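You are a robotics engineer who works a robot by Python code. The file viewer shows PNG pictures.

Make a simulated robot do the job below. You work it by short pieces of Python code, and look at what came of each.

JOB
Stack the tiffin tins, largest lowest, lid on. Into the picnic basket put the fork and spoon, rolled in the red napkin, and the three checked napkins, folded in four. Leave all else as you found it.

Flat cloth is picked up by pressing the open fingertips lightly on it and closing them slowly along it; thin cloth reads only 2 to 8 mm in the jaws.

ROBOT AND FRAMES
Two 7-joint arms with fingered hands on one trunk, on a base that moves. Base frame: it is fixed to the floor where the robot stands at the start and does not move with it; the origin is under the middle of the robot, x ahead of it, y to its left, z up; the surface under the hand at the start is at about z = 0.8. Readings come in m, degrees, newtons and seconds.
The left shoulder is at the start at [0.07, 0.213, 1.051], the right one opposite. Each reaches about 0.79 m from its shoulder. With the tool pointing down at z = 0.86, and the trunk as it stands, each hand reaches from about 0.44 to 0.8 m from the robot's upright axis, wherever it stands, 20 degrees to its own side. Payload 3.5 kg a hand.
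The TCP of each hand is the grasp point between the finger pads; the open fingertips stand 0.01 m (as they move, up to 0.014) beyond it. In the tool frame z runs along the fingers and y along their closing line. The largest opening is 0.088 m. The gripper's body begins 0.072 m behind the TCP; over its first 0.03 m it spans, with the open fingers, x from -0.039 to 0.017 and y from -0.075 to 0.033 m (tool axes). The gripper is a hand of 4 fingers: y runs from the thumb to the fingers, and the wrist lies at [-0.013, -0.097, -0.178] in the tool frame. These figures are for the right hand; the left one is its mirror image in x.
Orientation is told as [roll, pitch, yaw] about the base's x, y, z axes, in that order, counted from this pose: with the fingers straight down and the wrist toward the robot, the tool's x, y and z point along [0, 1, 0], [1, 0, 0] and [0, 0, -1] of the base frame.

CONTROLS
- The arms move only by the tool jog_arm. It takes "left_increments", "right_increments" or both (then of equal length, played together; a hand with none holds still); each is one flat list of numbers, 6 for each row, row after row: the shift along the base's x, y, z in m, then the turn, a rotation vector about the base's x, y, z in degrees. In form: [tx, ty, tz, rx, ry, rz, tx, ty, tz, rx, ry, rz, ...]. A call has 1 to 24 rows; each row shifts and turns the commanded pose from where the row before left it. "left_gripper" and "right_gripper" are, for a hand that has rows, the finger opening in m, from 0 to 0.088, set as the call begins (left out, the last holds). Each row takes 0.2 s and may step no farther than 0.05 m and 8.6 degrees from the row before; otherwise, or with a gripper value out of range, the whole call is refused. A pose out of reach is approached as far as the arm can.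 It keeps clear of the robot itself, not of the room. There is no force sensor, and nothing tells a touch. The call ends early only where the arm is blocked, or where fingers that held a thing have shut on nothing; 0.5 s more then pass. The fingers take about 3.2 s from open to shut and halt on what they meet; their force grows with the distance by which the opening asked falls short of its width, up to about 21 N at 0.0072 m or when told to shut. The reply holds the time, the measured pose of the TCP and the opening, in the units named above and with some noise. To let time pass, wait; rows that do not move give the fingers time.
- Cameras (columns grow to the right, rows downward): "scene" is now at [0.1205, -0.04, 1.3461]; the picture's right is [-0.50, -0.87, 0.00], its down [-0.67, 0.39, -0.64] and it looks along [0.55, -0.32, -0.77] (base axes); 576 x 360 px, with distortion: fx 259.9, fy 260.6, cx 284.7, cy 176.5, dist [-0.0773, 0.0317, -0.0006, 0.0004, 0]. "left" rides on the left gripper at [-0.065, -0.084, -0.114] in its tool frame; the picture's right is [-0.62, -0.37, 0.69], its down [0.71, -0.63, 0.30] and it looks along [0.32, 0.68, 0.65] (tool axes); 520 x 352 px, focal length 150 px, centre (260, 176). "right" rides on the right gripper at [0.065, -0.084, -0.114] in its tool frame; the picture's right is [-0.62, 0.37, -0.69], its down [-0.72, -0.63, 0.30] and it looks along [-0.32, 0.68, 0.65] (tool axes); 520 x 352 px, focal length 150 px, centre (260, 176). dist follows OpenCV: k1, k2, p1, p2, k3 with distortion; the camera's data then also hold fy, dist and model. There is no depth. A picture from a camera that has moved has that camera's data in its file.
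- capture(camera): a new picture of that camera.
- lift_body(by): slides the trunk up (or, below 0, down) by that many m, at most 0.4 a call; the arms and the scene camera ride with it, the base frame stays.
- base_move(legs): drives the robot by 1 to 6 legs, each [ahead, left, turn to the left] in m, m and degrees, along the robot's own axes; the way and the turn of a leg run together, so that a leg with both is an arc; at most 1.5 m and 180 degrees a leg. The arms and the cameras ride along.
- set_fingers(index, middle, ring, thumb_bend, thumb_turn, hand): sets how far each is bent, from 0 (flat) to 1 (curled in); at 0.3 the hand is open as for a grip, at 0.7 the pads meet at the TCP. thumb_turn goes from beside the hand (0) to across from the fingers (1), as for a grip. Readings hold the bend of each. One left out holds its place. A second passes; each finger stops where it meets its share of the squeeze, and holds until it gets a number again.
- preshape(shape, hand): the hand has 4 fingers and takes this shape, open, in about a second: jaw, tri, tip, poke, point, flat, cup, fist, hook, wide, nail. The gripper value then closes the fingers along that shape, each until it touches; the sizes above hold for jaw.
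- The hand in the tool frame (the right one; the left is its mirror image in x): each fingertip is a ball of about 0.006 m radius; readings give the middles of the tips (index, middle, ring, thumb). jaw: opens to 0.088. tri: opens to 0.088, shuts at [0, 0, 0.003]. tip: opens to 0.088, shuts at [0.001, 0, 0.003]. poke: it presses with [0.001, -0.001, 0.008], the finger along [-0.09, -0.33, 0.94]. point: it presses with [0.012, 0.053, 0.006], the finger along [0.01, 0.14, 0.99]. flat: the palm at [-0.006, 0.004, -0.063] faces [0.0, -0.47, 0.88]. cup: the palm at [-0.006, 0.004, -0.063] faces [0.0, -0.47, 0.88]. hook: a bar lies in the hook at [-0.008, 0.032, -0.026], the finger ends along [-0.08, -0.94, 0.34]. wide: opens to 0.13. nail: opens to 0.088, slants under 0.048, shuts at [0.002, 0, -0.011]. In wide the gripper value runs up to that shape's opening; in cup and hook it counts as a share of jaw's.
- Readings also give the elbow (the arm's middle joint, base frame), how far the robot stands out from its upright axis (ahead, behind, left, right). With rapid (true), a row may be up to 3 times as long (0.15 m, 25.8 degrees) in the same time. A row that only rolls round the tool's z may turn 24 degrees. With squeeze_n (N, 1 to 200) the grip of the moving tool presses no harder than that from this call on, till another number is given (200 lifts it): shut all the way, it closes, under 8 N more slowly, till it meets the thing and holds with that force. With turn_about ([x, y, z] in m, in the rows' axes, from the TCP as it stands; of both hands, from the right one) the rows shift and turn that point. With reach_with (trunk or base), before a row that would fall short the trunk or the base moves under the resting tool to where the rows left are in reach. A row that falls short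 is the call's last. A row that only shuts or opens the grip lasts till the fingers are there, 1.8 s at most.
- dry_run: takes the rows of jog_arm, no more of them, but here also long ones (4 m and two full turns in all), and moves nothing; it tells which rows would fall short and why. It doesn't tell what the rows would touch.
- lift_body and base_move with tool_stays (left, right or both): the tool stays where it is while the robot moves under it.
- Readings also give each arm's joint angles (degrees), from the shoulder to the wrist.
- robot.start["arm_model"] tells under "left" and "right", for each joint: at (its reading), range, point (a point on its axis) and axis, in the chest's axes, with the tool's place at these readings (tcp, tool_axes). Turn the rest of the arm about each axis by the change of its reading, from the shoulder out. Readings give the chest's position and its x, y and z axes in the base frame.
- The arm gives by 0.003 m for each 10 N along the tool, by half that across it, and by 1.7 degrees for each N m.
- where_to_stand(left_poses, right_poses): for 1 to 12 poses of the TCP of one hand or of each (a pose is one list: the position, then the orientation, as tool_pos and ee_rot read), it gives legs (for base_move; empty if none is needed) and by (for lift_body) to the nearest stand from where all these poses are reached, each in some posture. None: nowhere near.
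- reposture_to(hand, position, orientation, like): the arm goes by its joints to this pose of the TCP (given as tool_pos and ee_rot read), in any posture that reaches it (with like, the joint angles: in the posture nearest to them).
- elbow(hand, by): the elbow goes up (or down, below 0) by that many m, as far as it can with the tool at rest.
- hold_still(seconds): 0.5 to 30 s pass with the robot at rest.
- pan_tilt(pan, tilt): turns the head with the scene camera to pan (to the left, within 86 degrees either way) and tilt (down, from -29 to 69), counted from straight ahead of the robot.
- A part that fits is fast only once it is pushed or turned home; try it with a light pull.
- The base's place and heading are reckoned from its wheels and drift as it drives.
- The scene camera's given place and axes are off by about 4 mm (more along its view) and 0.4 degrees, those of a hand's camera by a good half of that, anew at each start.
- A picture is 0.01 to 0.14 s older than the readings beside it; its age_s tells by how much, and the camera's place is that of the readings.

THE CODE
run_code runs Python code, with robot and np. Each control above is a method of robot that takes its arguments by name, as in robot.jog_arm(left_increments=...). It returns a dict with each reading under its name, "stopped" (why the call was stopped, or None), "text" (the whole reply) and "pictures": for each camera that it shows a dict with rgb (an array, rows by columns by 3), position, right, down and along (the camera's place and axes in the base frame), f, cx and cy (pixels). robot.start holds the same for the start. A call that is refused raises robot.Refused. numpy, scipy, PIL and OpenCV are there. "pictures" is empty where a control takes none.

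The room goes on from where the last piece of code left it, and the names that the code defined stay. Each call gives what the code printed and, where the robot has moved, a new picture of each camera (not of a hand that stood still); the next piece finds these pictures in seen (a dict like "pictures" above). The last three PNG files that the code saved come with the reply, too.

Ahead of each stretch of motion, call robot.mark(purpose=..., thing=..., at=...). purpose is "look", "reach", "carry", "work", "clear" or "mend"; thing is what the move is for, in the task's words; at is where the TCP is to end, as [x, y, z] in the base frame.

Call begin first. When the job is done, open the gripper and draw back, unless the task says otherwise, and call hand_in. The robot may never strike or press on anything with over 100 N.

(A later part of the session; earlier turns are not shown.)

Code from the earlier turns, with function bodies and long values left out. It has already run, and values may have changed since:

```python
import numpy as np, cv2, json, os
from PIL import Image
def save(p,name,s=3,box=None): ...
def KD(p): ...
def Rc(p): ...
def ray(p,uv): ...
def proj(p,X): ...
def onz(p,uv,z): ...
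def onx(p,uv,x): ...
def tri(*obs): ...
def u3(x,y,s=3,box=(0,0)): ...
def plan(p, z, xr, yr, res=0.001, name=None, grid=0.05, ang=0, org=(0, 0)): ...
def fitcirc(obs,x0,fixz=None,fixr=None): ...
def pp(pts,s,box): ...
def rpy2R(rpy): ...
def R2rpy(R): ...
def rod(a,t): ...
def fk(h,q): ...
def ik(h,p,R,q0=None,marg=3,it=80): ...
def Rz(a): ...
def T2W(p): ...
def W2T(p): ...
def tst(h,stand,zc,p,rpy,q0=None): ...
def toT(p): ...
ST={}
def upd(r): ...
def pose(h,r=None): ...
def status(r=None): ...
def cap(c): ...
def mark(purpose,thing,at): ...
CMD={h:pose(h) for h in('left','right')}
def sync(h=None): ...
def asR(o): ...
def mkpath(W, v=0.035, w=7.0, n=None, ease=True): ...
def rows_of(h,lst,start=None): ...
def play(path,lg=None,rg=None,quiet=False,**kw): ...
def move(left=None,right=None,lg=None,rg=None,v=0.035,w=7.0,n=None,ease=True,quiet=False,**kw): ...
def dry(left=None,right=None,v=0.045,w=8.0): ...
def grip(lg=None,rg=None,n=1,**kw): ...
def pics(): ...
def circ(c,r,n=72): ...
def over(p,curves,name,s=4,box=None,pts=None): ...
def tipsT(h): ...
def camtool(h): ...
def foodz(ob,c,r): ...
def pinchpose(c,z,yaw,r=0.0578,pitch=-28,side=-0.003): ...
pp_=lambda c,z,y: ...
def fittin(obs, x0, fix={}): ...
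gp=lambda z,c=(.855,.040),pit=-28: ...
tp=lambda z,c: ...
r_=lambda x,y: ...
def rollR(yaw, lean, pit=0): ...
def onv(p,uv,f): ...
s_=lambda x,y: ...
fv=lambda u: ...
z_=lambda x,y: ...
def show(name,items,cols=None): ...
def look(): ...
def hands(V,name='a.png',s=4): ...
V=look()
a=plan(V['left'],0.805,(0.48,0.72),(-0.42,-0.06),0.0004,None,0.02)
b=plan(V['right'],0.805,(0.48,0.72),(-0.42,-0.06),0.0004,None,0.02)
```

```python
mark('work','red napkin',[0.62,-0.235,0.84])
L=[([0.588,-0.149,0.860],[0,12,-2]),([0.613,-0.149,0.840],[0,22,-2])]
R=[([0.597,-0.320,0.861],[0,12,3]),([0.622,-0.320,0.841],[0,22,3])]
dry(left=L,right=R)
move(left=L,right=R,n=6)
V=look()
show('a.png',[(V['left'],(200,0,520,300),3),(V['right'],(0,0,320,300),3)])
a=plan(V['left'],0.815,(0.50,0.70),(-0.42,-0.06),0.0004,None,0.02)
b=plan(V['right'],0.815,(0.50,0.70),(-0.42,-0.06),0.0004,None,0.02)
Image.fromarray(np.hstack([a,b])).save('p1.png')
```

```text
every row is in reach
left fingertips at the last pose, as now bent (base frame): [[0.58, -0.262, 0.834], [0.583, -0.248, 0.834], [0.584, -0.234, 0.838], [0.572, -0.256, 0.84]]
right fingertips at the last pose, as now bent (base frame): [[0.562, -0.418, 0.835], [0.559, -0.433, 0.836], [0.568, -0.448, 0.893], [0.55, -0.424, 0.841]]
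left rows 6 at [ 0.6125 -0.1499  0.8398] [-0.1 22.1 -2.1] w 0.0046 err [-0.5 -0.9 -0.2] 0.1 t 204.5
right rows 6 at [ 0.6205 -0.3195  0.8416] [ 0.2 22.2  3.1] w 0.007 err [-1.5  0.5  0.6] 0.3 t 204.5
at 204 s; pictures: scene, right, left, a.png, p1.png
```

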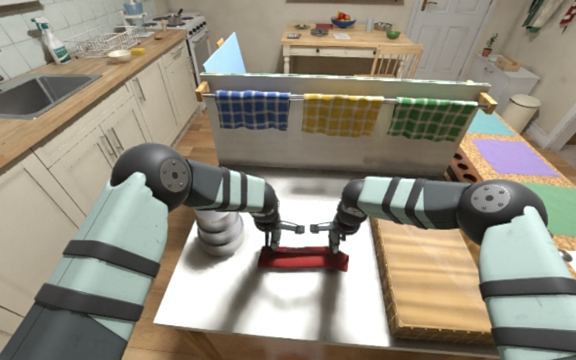

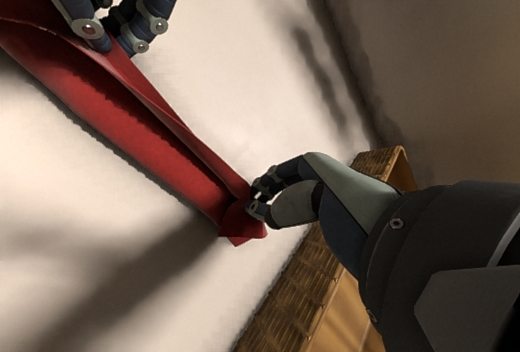

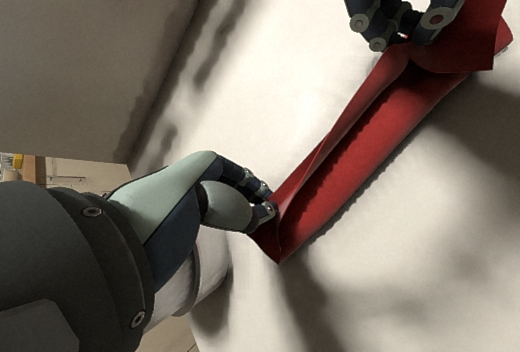

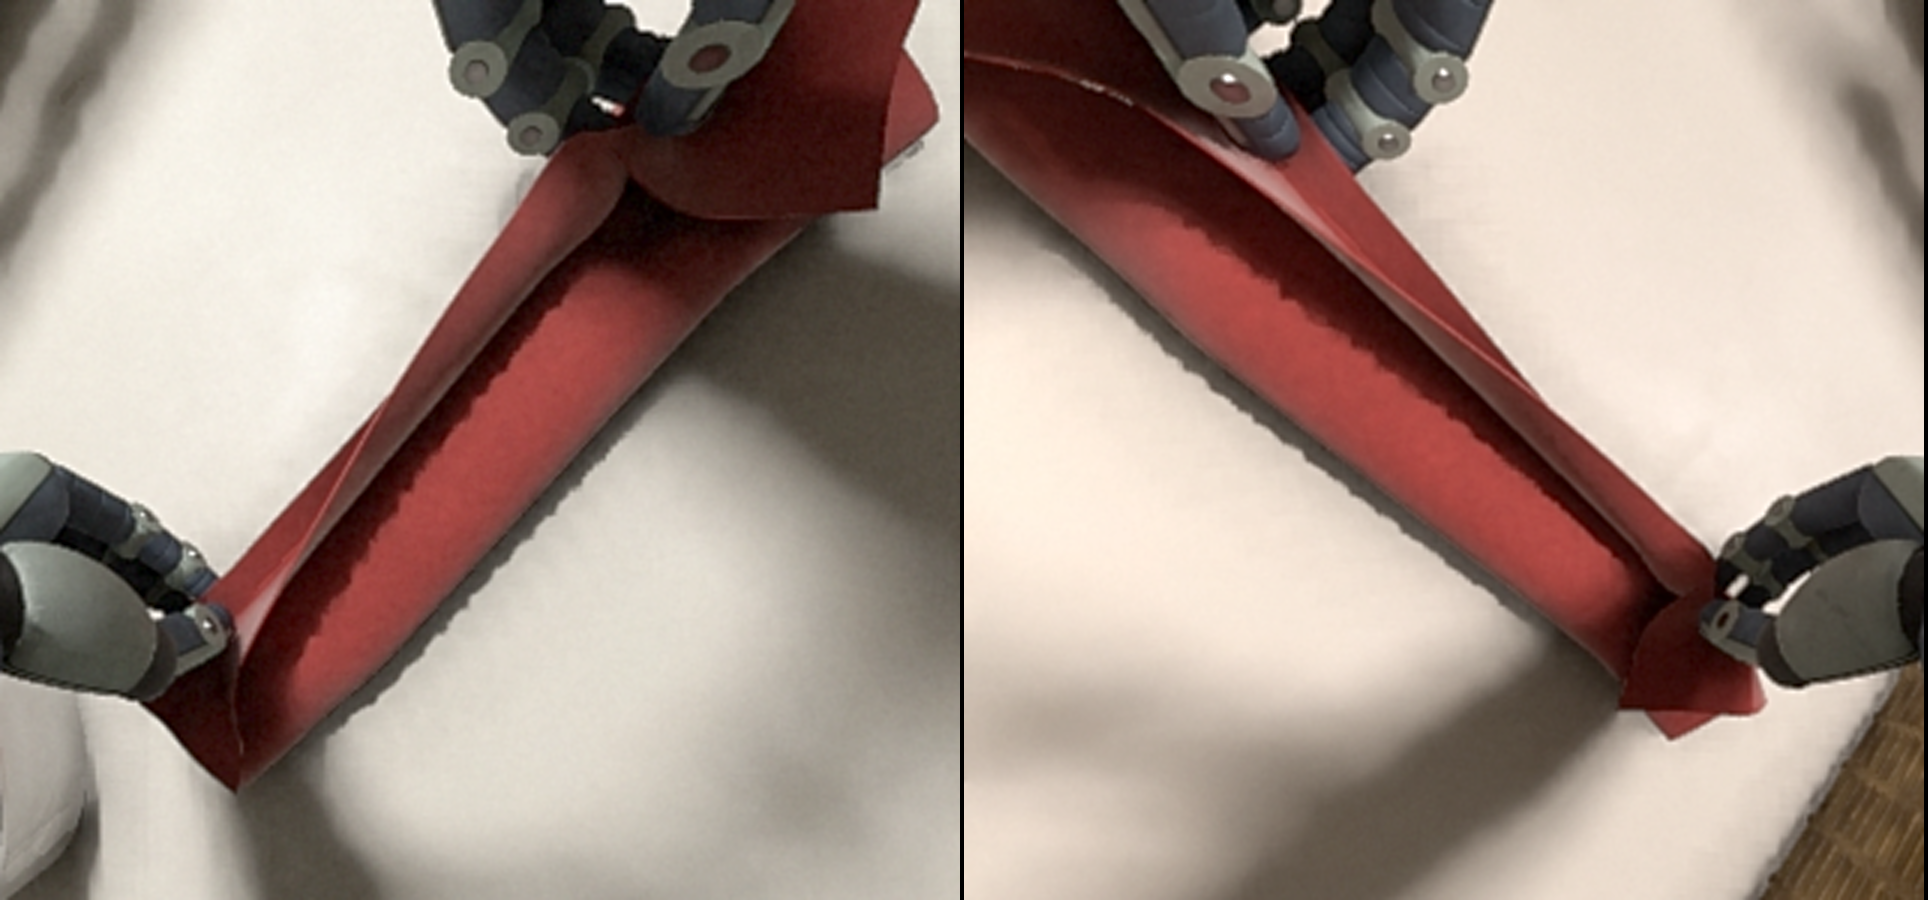

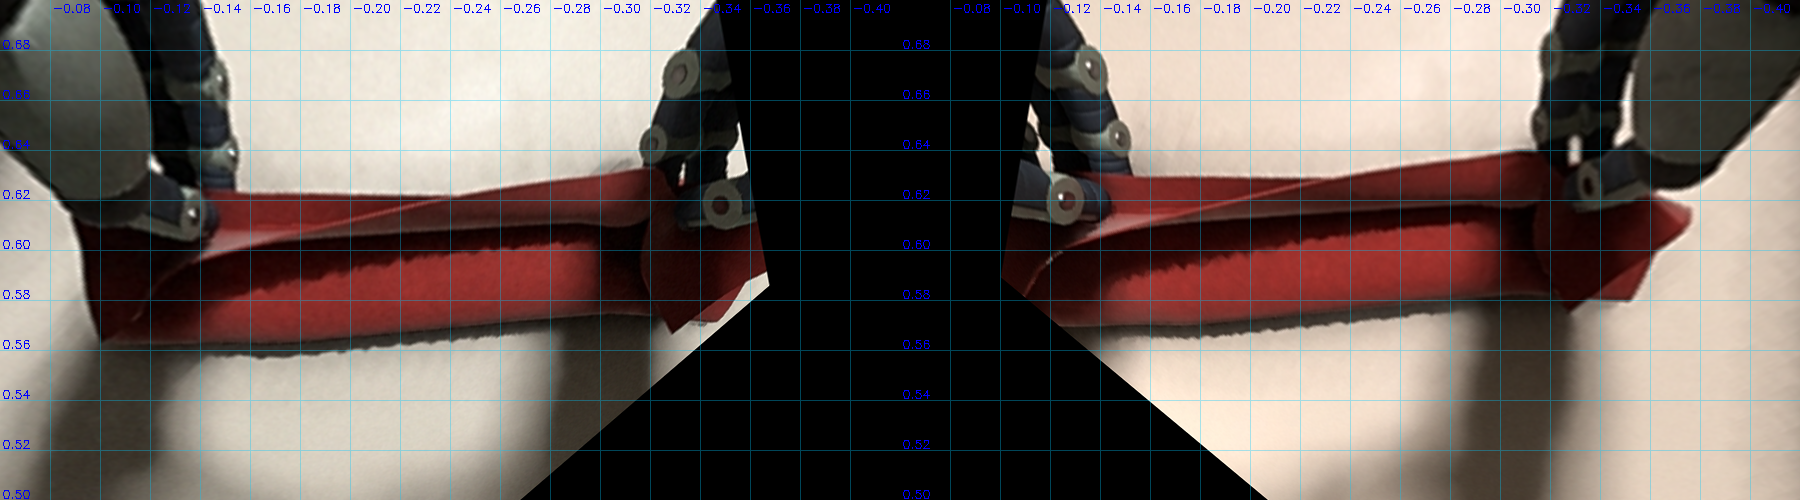

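```python
mark('clear','red napkin',[0.625,-0.235,0.842])
move(left=[([0.617,-0.149,0.839],[0,24,-2])],right=[([0.625,-0.320,0.840],[0,24,3])],lg=0.05,rg=0.05,n=5,squeeze_n=200)
V=look()
show('a.png',[(V['left'],(200,0,520,300),3),(V['right'],(0,0,320,300),3)])
a=plan(V['left'],0.815,(0.50,0.70),(-0.42,-0.06),0.0004,None,0.02)
b=plan(V['right'],0.815,(0.50,0.70),(-0.42,-0.06),0.0004,None,0.02)
Image.fromarray(np.hstack([a,b])).save('p1.png')
```

```text
left rows 5 at [ 0.6169 -0.1494  0.8385] [ 0.1 24.3 -2.1] w 0.0479 err [-0.1 -0.4 -0.5] 0.3 t 205.7
right rows 5 at [ 0.6231 -0.3196  0.8399] [ 0.1 23.8  3.1] w 0.0479 err [-1.9  0.4 -0.1] 0.2 t 205.7
at 206 s; pictures: scene, right, left, a.png, p1.png
```

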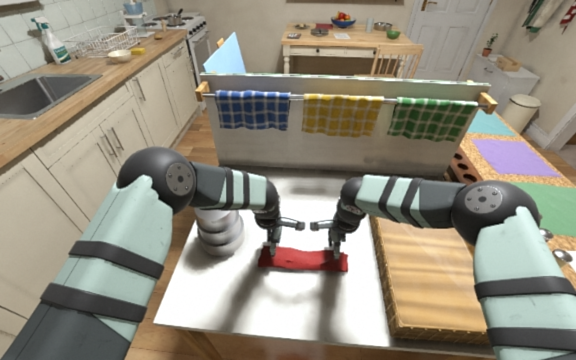

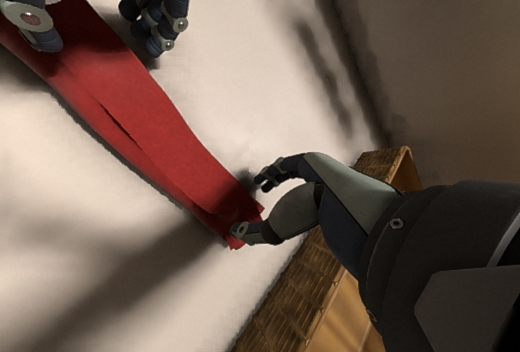

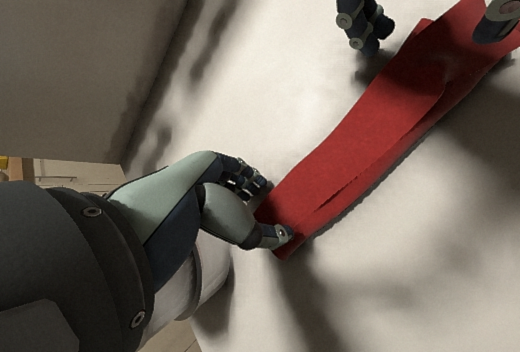

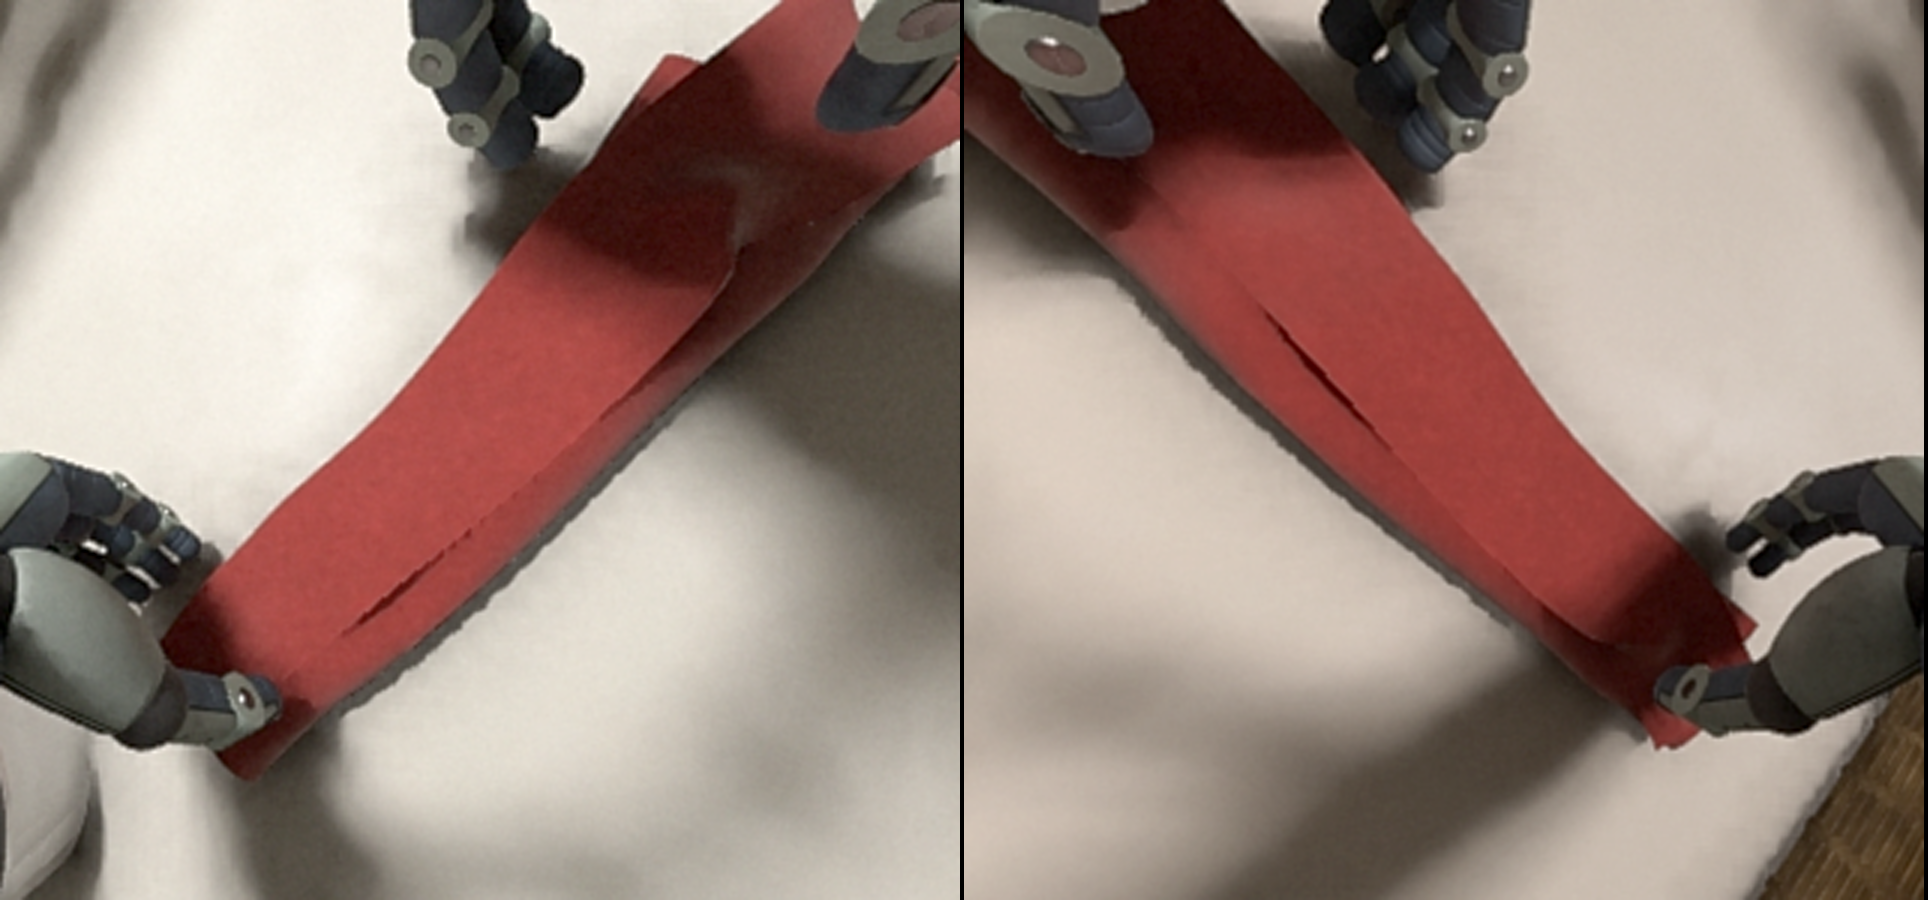

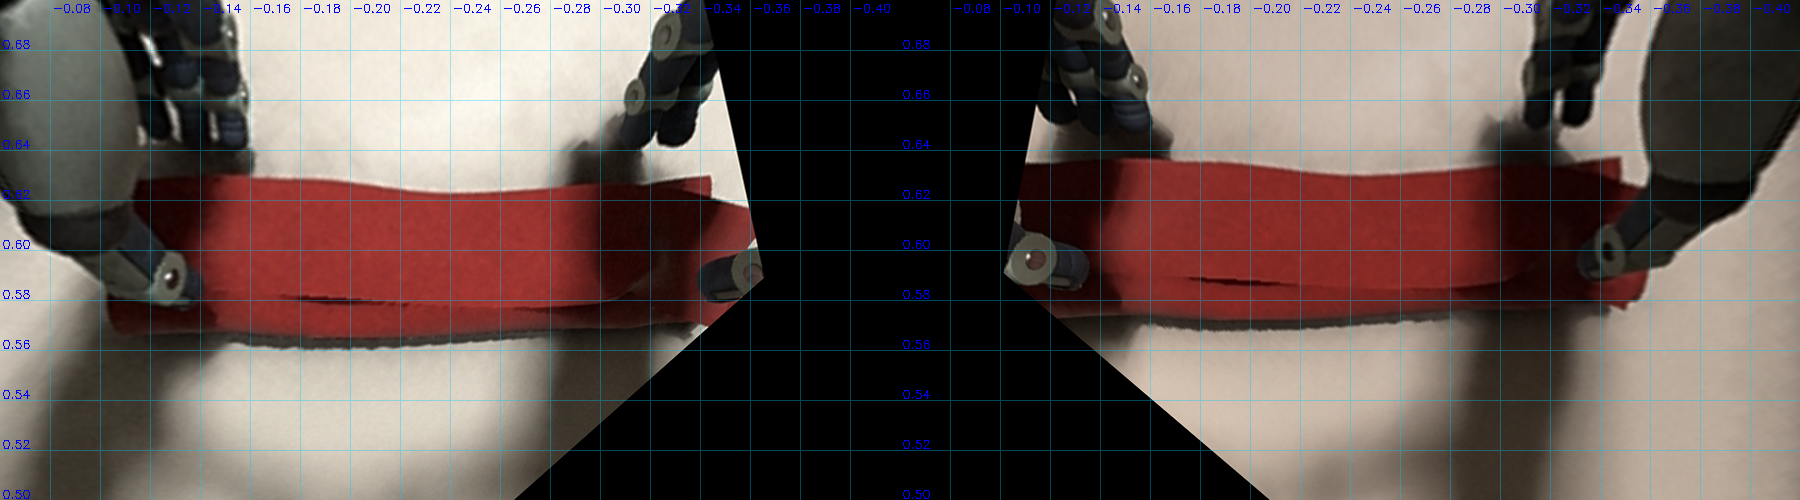

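```python
def gpl(p,z,ur,vr,res=0.0004):
    im=plan(p,z,ur,vr,res,None,0).astype('f4')
    return np.log(im.sum(2)+20)
def disp(V,ur,vr,z=0.815,m=0.016,res=0.0004,a='left',b='right'):
    A=gpl(V[a],z,ur,vr,res);B=gpl(V[b],z,(ur[0]-m,ur[1]+m),(vr[0]-m,vr[1]+m),res)
    hp=lambda X:cv2.GaussianBlur(X,(0,0),1.5)-cv2.GaussianBlur(X,(0,0),10)
    r=cv2.matchTemplate(hp(B),hp(A),cv2.TM_CCOEFF_NORMED)
    i,j=np.unravel_index(r.argmax(),r.shape)
    return round(m-i*res,4),round(m-j*res,4),round(float(r.max()),2)
for nm,ur,vr in [('shadowL',(0.545,0.562),(-0.165,-0.13)),('shadowR',(0.53,0.562),(-0.30,-0.27)),('fshadowR',(0.632,0.655),(-0.305,-0.27)),('slit',(0.572,0.592),(-0.235,-0.16)),('shadow on top L',(0.595,0.622),(-0.16,-0.125)),('shadow on top R',(0.585,0.622),(-0.31,-0.28)),('pleat',(0.578,0.615),(-0.335,-0.30))]:
    print(nm,disp(V,ur,vr))
print(V['left']['position'],V['right']['position'])
plan(V['scene'],0.815,(0.50,0.70),(-0.42,-0.06),0.0004,'p2.png',0.02)
show('a.png',[(V['left'],(380,0,520,110),8),(V['right'],(170,170,290,280),8)])
print(tipsT('left'));print(tipsT('right'))
```

```text
shadowL (np.float64(0.0108), np.float64(-0.0108), 0.53)
shadowR (np.float64(-0.0064), np.float64(-0.0056), 0.83)
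fshadowR (np.float64(0.0084), np.float64(-0.008), 0.61)
slit (np.float64(0.0072), np.float64(-0.002), 0.95)
shadow on top L (np.float64(0.0016), np.float64(-0.0004), 0.82)
shadow on top R (np.float64(0.0064), np.float64(-0.0016), 0.72)
pleat (np.float64(0.008), np.float64(0.002), 0.54)
[ 0.585  -0.2136  0.9761] [ 0.5884 -0.2567  0.9794]
[[ 0.6434 -0.1562  0.8236]
 [ 0.6443 -0.1416  0.8224]
 [ 0.6461 -0.1275  0.8256]
 [ 0.5878 -0.1484  0.8499]]
[[ 0.6497 -0.3108  0.8251]
 [ 0.6506 -0.3253  0.8245]
 [ 0.6377 -0.3394  0.8852]
 [ 0.5933 -0.3213  0.8508]]
at 206 s; pictures: p2.png
```

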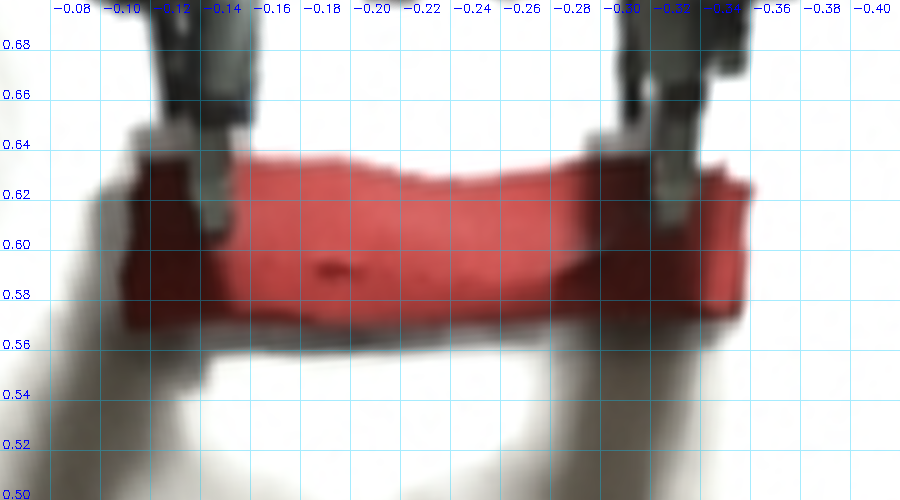

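```python
def tcp_for(h,tip_i,target,rpy):
    t=np.array(ST[h+'_fingertips'][tip_i]);return np.array(target)-rpy2R(rpy)@t
rl=[0,-10,-11];rr=[0,-10,10]
mark('work','red napkin',[0.64,-0.235,0.835])
L=[(tcp_for('left',3,[0.572,-0.158,0.842],[0,5,-7]),[0,5,-7]),(tcp_for('left',3,[0.570,-0.163,0.827],rl),rl)]
R=[(tcp_for('right',3,[0.578,-0.308,0.842],[0,5,7]),[0,5,7]),(tcp_for('right',3,[0.577,-0.303,0.826],rr),rr)]
print(L,R)
move(left=L,right=R,n=7)
print(tipsT('left'));print(tipsT('right'))
L=[(tcp_for('left',3,[0.598,-0.163,0.828],rl),rl)]
R=[(tcp_for('right',3,[0.605,-0.303,0.827],rr),rr)]
move(left=L,right=R,n=4)
V=look()
show('a.png',[(V['left'],(200,0,520,300),3),(V['right'],(0,0,320,300),3)])
```

```text
[(array([ 0.603 , -0.1617,  0.8409]), [0, 5, -7]), (array([ 0.5999, -0.1687,  0.834 ]), [0, -10, -11])] [(array([ 0.6095, -0.304 ,  0.8413]), [0, 5, 7]), (array([ 0.6074, -0.2975,  0.8336]), [0, -10, 10])]
left rows 7 at [ 0.5992 -0.1693  0.8344] [ -0.1 -10.  -11.1] w 0.0479 err [-0.7 -0.5  0.4] 0.2 t 207.6
right rows 7 at [ 0.6059 -0.2973  0.8339] [-0.  -9.7  9.9] w 0.0479 err [-1.4  0.2  0.3] 0.3 t 207.6
[[ 0.628  -0.1808  0.8371]
 [ 0.6318 -0.1667  0.8363]
 [ 0.6338 -0.1526  0.8397]
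 [ 0.5693 -0.1635  0.8274]]
[[ 0.6349 -0.2848  0.8364]
 [ 0.6378 -0.299   0.836 ]
 [ 0.5958 -0.3199  0.8791]
 [ 0.5755 -0.3027  0.8265]]
left rows 4 at [ 0.6274 -0.1695  0.835 ] [ -0.1  -9.9 -11.1] w 0.0479 err [-0.5 -0.8  0. ] 0.2 t 208.7
right rows 4 at [ 0.6345 -0.2972  0.8349] [ -0.  -10.1  10. ] w 0.0483 err [-0.9  0.3  0.3] 0.1 t 208.7
at 209 s; pictures: scene, right, left, a.png
```

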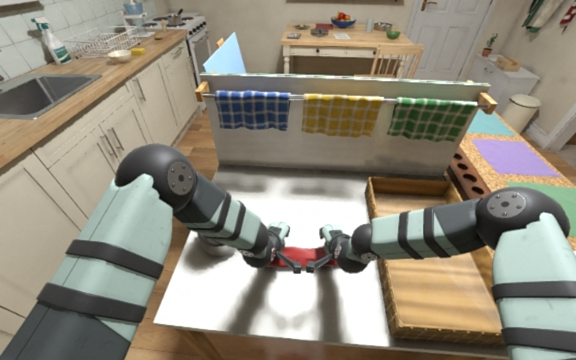

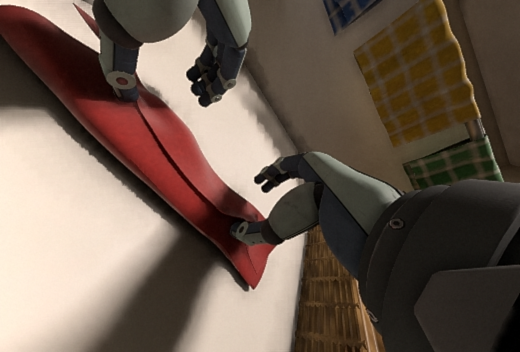

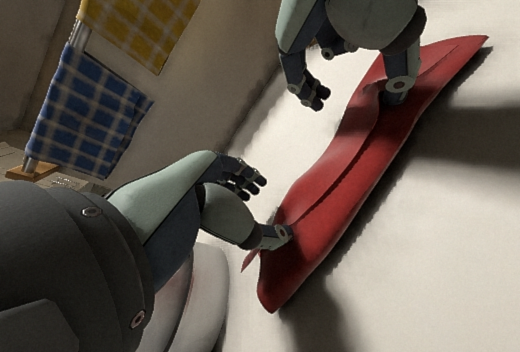

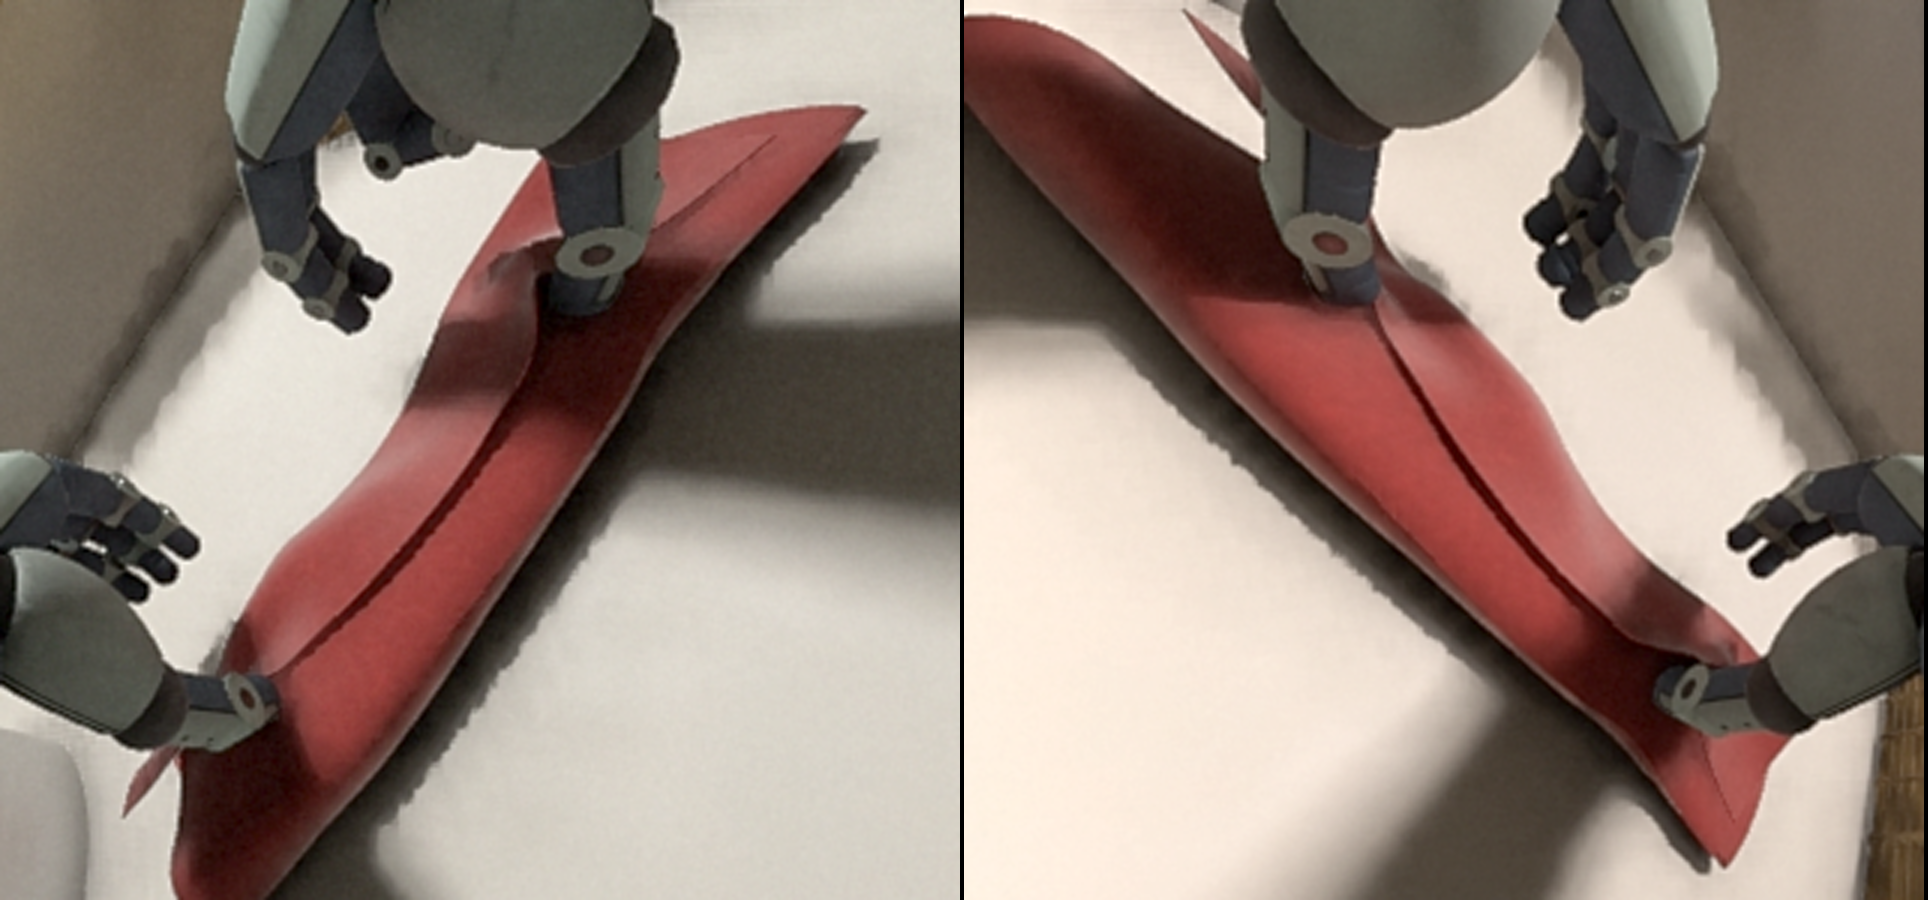

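```python
L=[(tcp_for('left',3,p,rl),rl) for p in([0.620,-0.163,0.827],[0.642,-0.163,0.818],[0.664,-0.163,0.812])]
R=[(tcp_for('right',3,p,rr),rr) for p in([0.627,-0.303,0.825],[0.649,-0.303,0.817],[0.671,-0.303,0.812])]
move(left=L,right=R,n=8)
V=look()
show('a.png',[(V['left'],(200,0,520,352),2.7),(V['right'],(0,0,320,352),2.7)])
```

```text
left rows 8 at [ 0.6934 -0.1697  0.8191] [ -0.1  -9.9 -11.3] w 0.0479 err [-0.5 -1.   0.1] 0.3 t 210.8
right rows 8 at [ 0.6999 -0.2974  0.8197] [  0. -10.  10.] w 0.0486 err [-1.4  0.2  0.1] 0.0 t 210.8
at 211 s; pictures: scene, right, left, a.png
```

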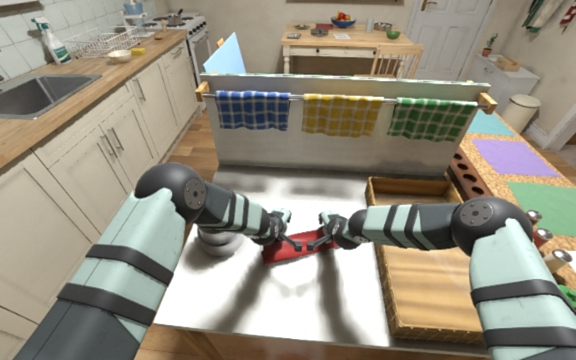

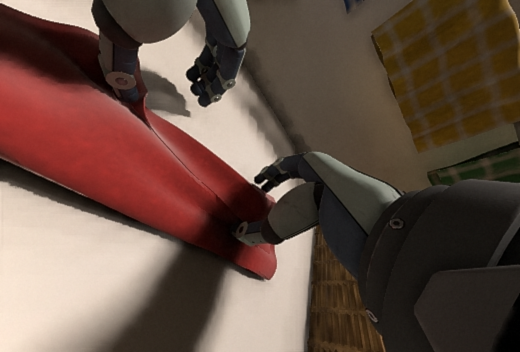

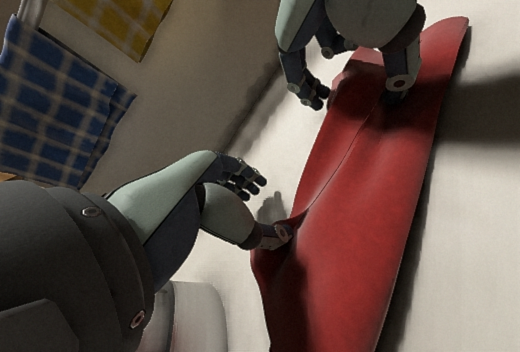

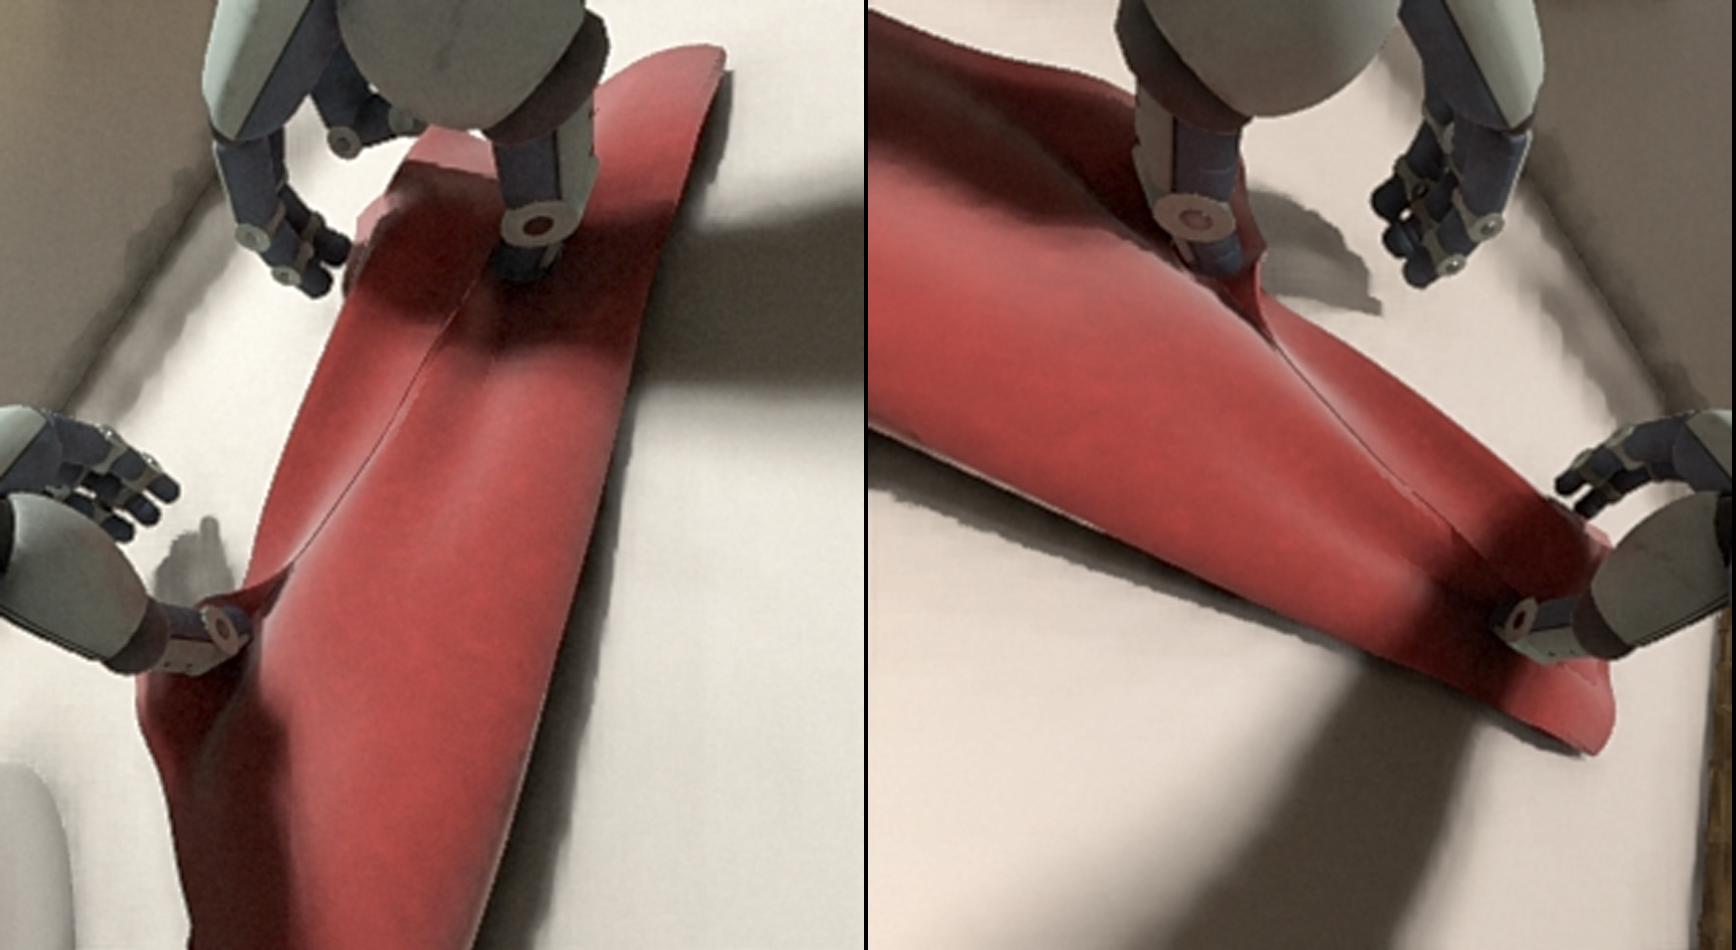

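```python
a=plan(V['left'],0.812,(0.54,0.76),(-0.40,-0.06),0.0004,None,0.02)
b=plan(V['right'],0.812,(0.54,0.76),(-0.40,-0.06),0.0004,None,0.02)
c=plan(V['scene'],0.812,(0.54,0.76),(-0.40,-0.06),0.0004,None,0.02)
Image.fromarray(np.vstack([np.hstack([a,b]),np.hstack([c,c*0])])).save('p1.png')
show('a.png',[(V['left'],(310,0,480,140),6),(V['right'],(190,160,320,300),6)])
```

```text
at 211 s; pictures: p1.png, a.png
```

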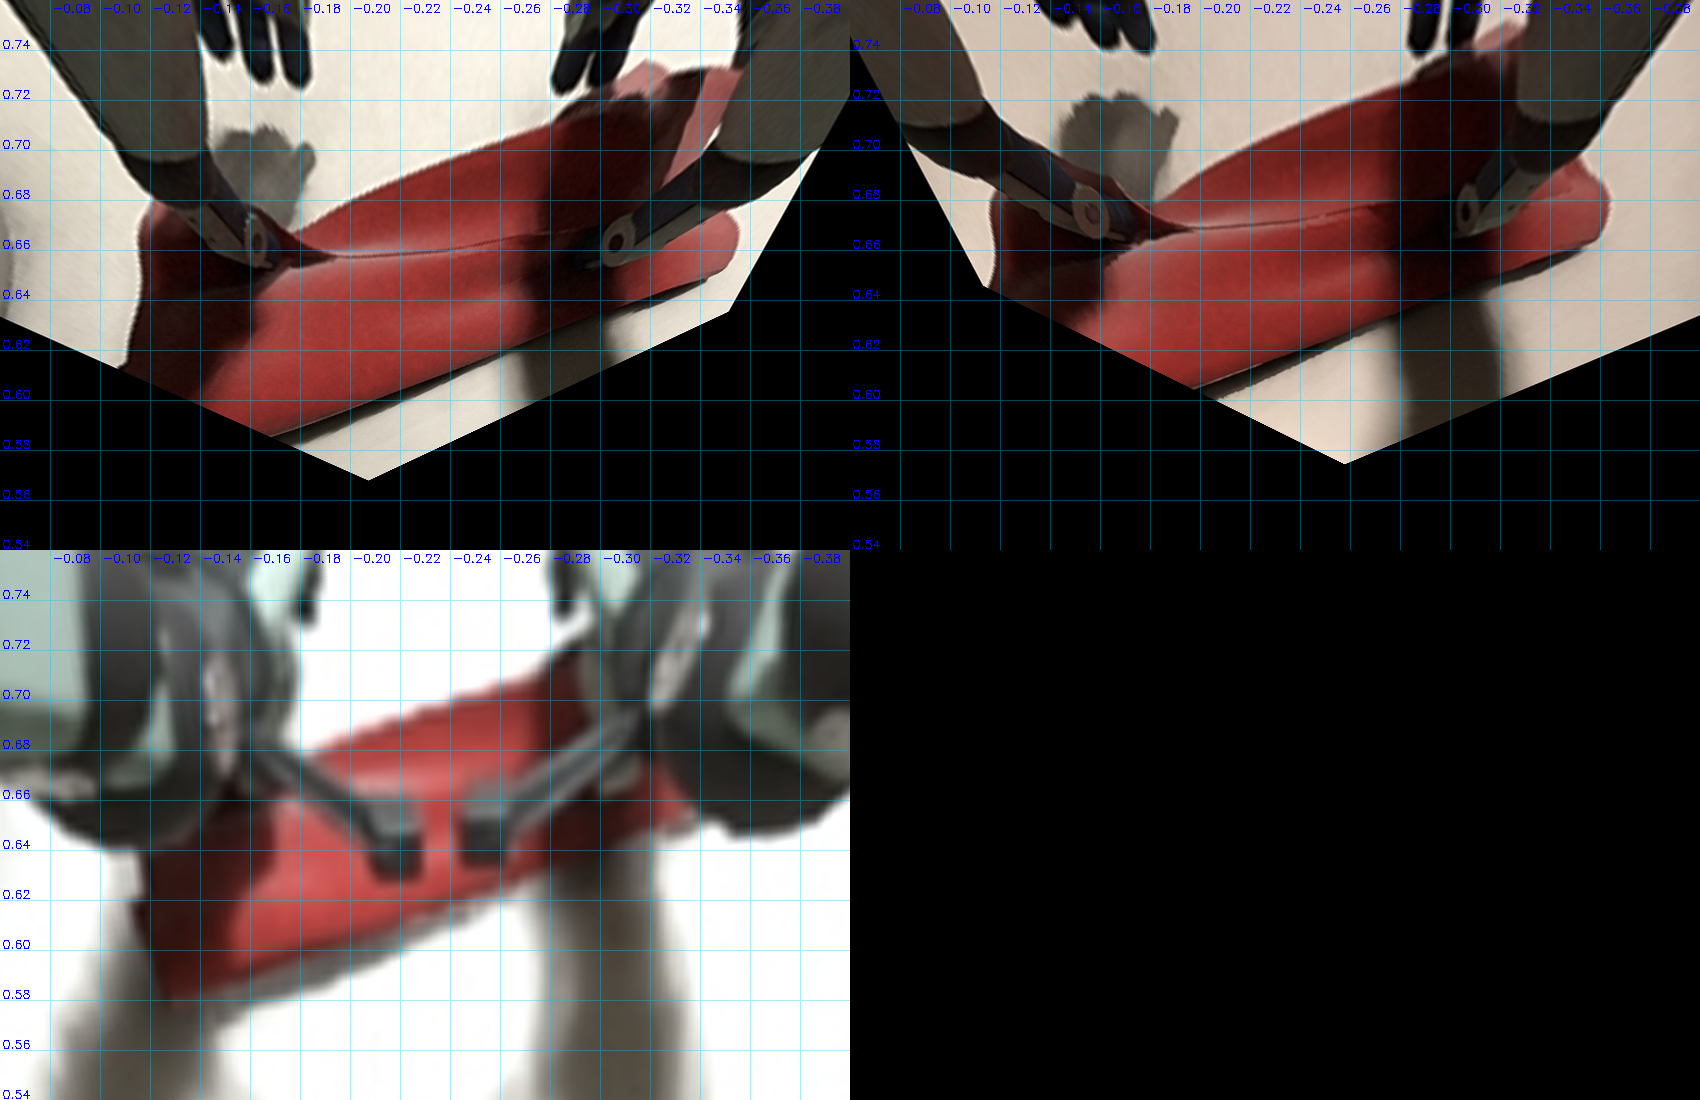

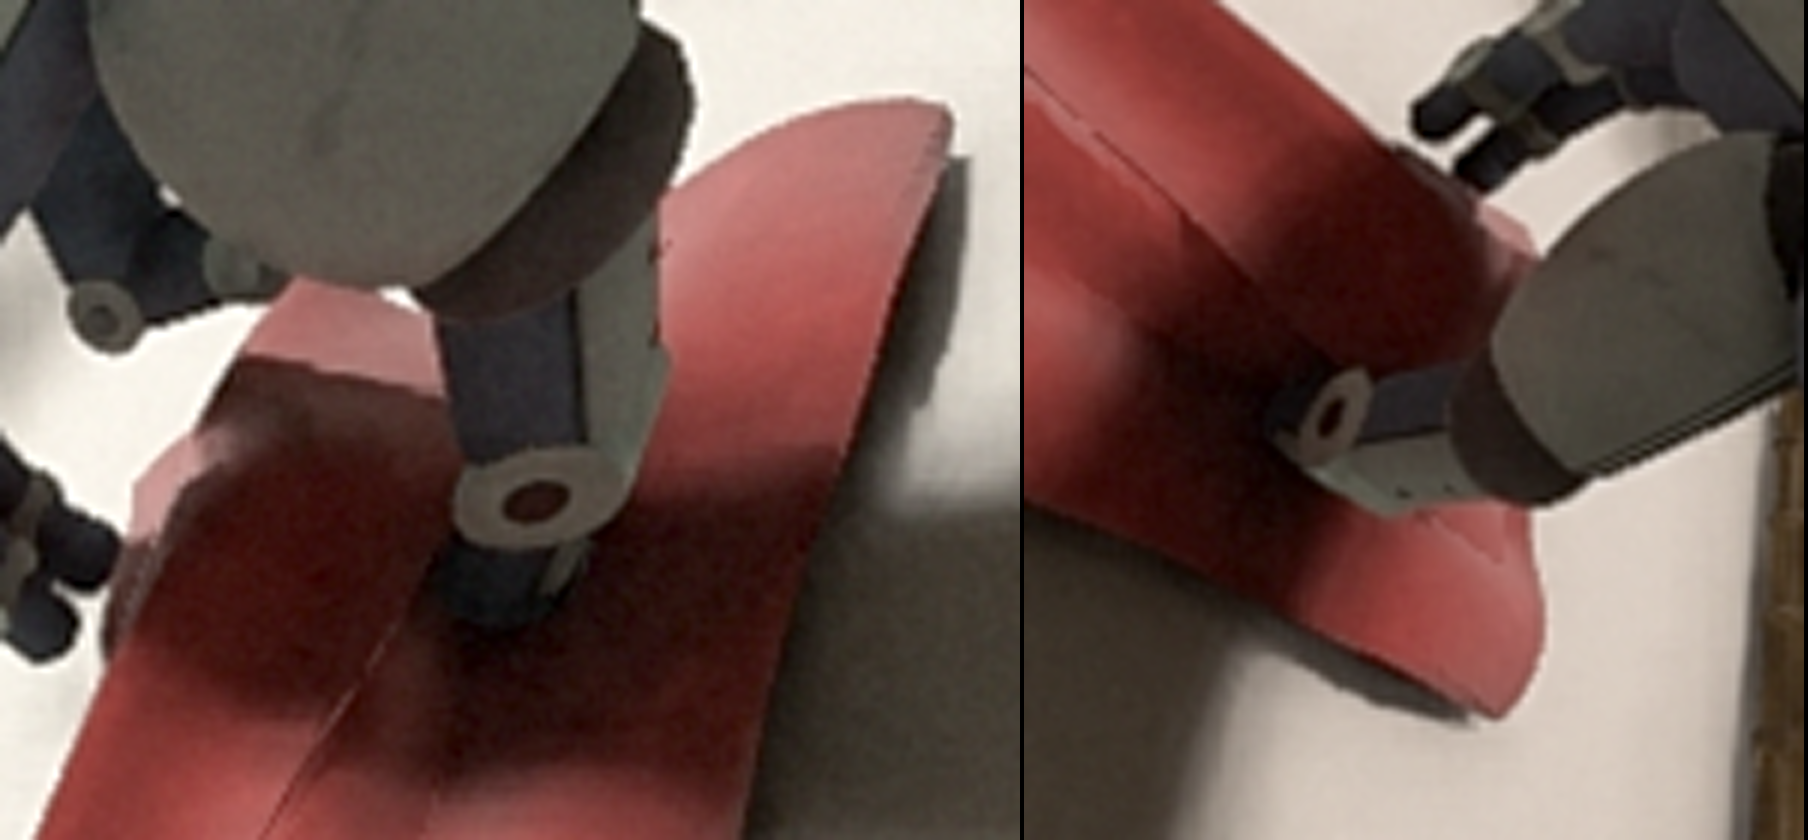

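```python
mark('mend','red napkin',[0.672,-0.165,0.816])
p=CMD['left'][0];d=rpy2R(rl)@np.array([0,-1,0])
pr=CMD['right'][0]
move(left=[(p+d*0.023+[0,0,0.0005],None)],right=[(pr+[-0.004,0,0.02],None)],lg=0,n=9,ease=False,squeeze_n=10)
print(tipsT('left'))
V=look()
show('a.png',[(V['left'],(200,0,520,352),2.7),(V['right'],(0,0,320,352),2.7)])
```

```text
left rows 9 at [ 0.6723 -0.1649  0.8154] [ -0.1  -9.9 -11.2] w 0.0 err [ 0.7 -0.6 -0.1] 0.3 t 213.0
right rows 9 at [ 0.6959 -0.2968  0.839 ] [  0. -10.  10.] w 0.049 err [-1.5  0.8 -0.6] 0.0 t 213.0
[[ 0.6784 -0.1712  0.8134]
 [ 0.6788 -0.1562  0.8128]
 [ 0.6759 -0.1425  0.8153]
 [ 0.666  -0.1643  0.8115]]
at 213 s; pictures: scene, right, left, a.png
```

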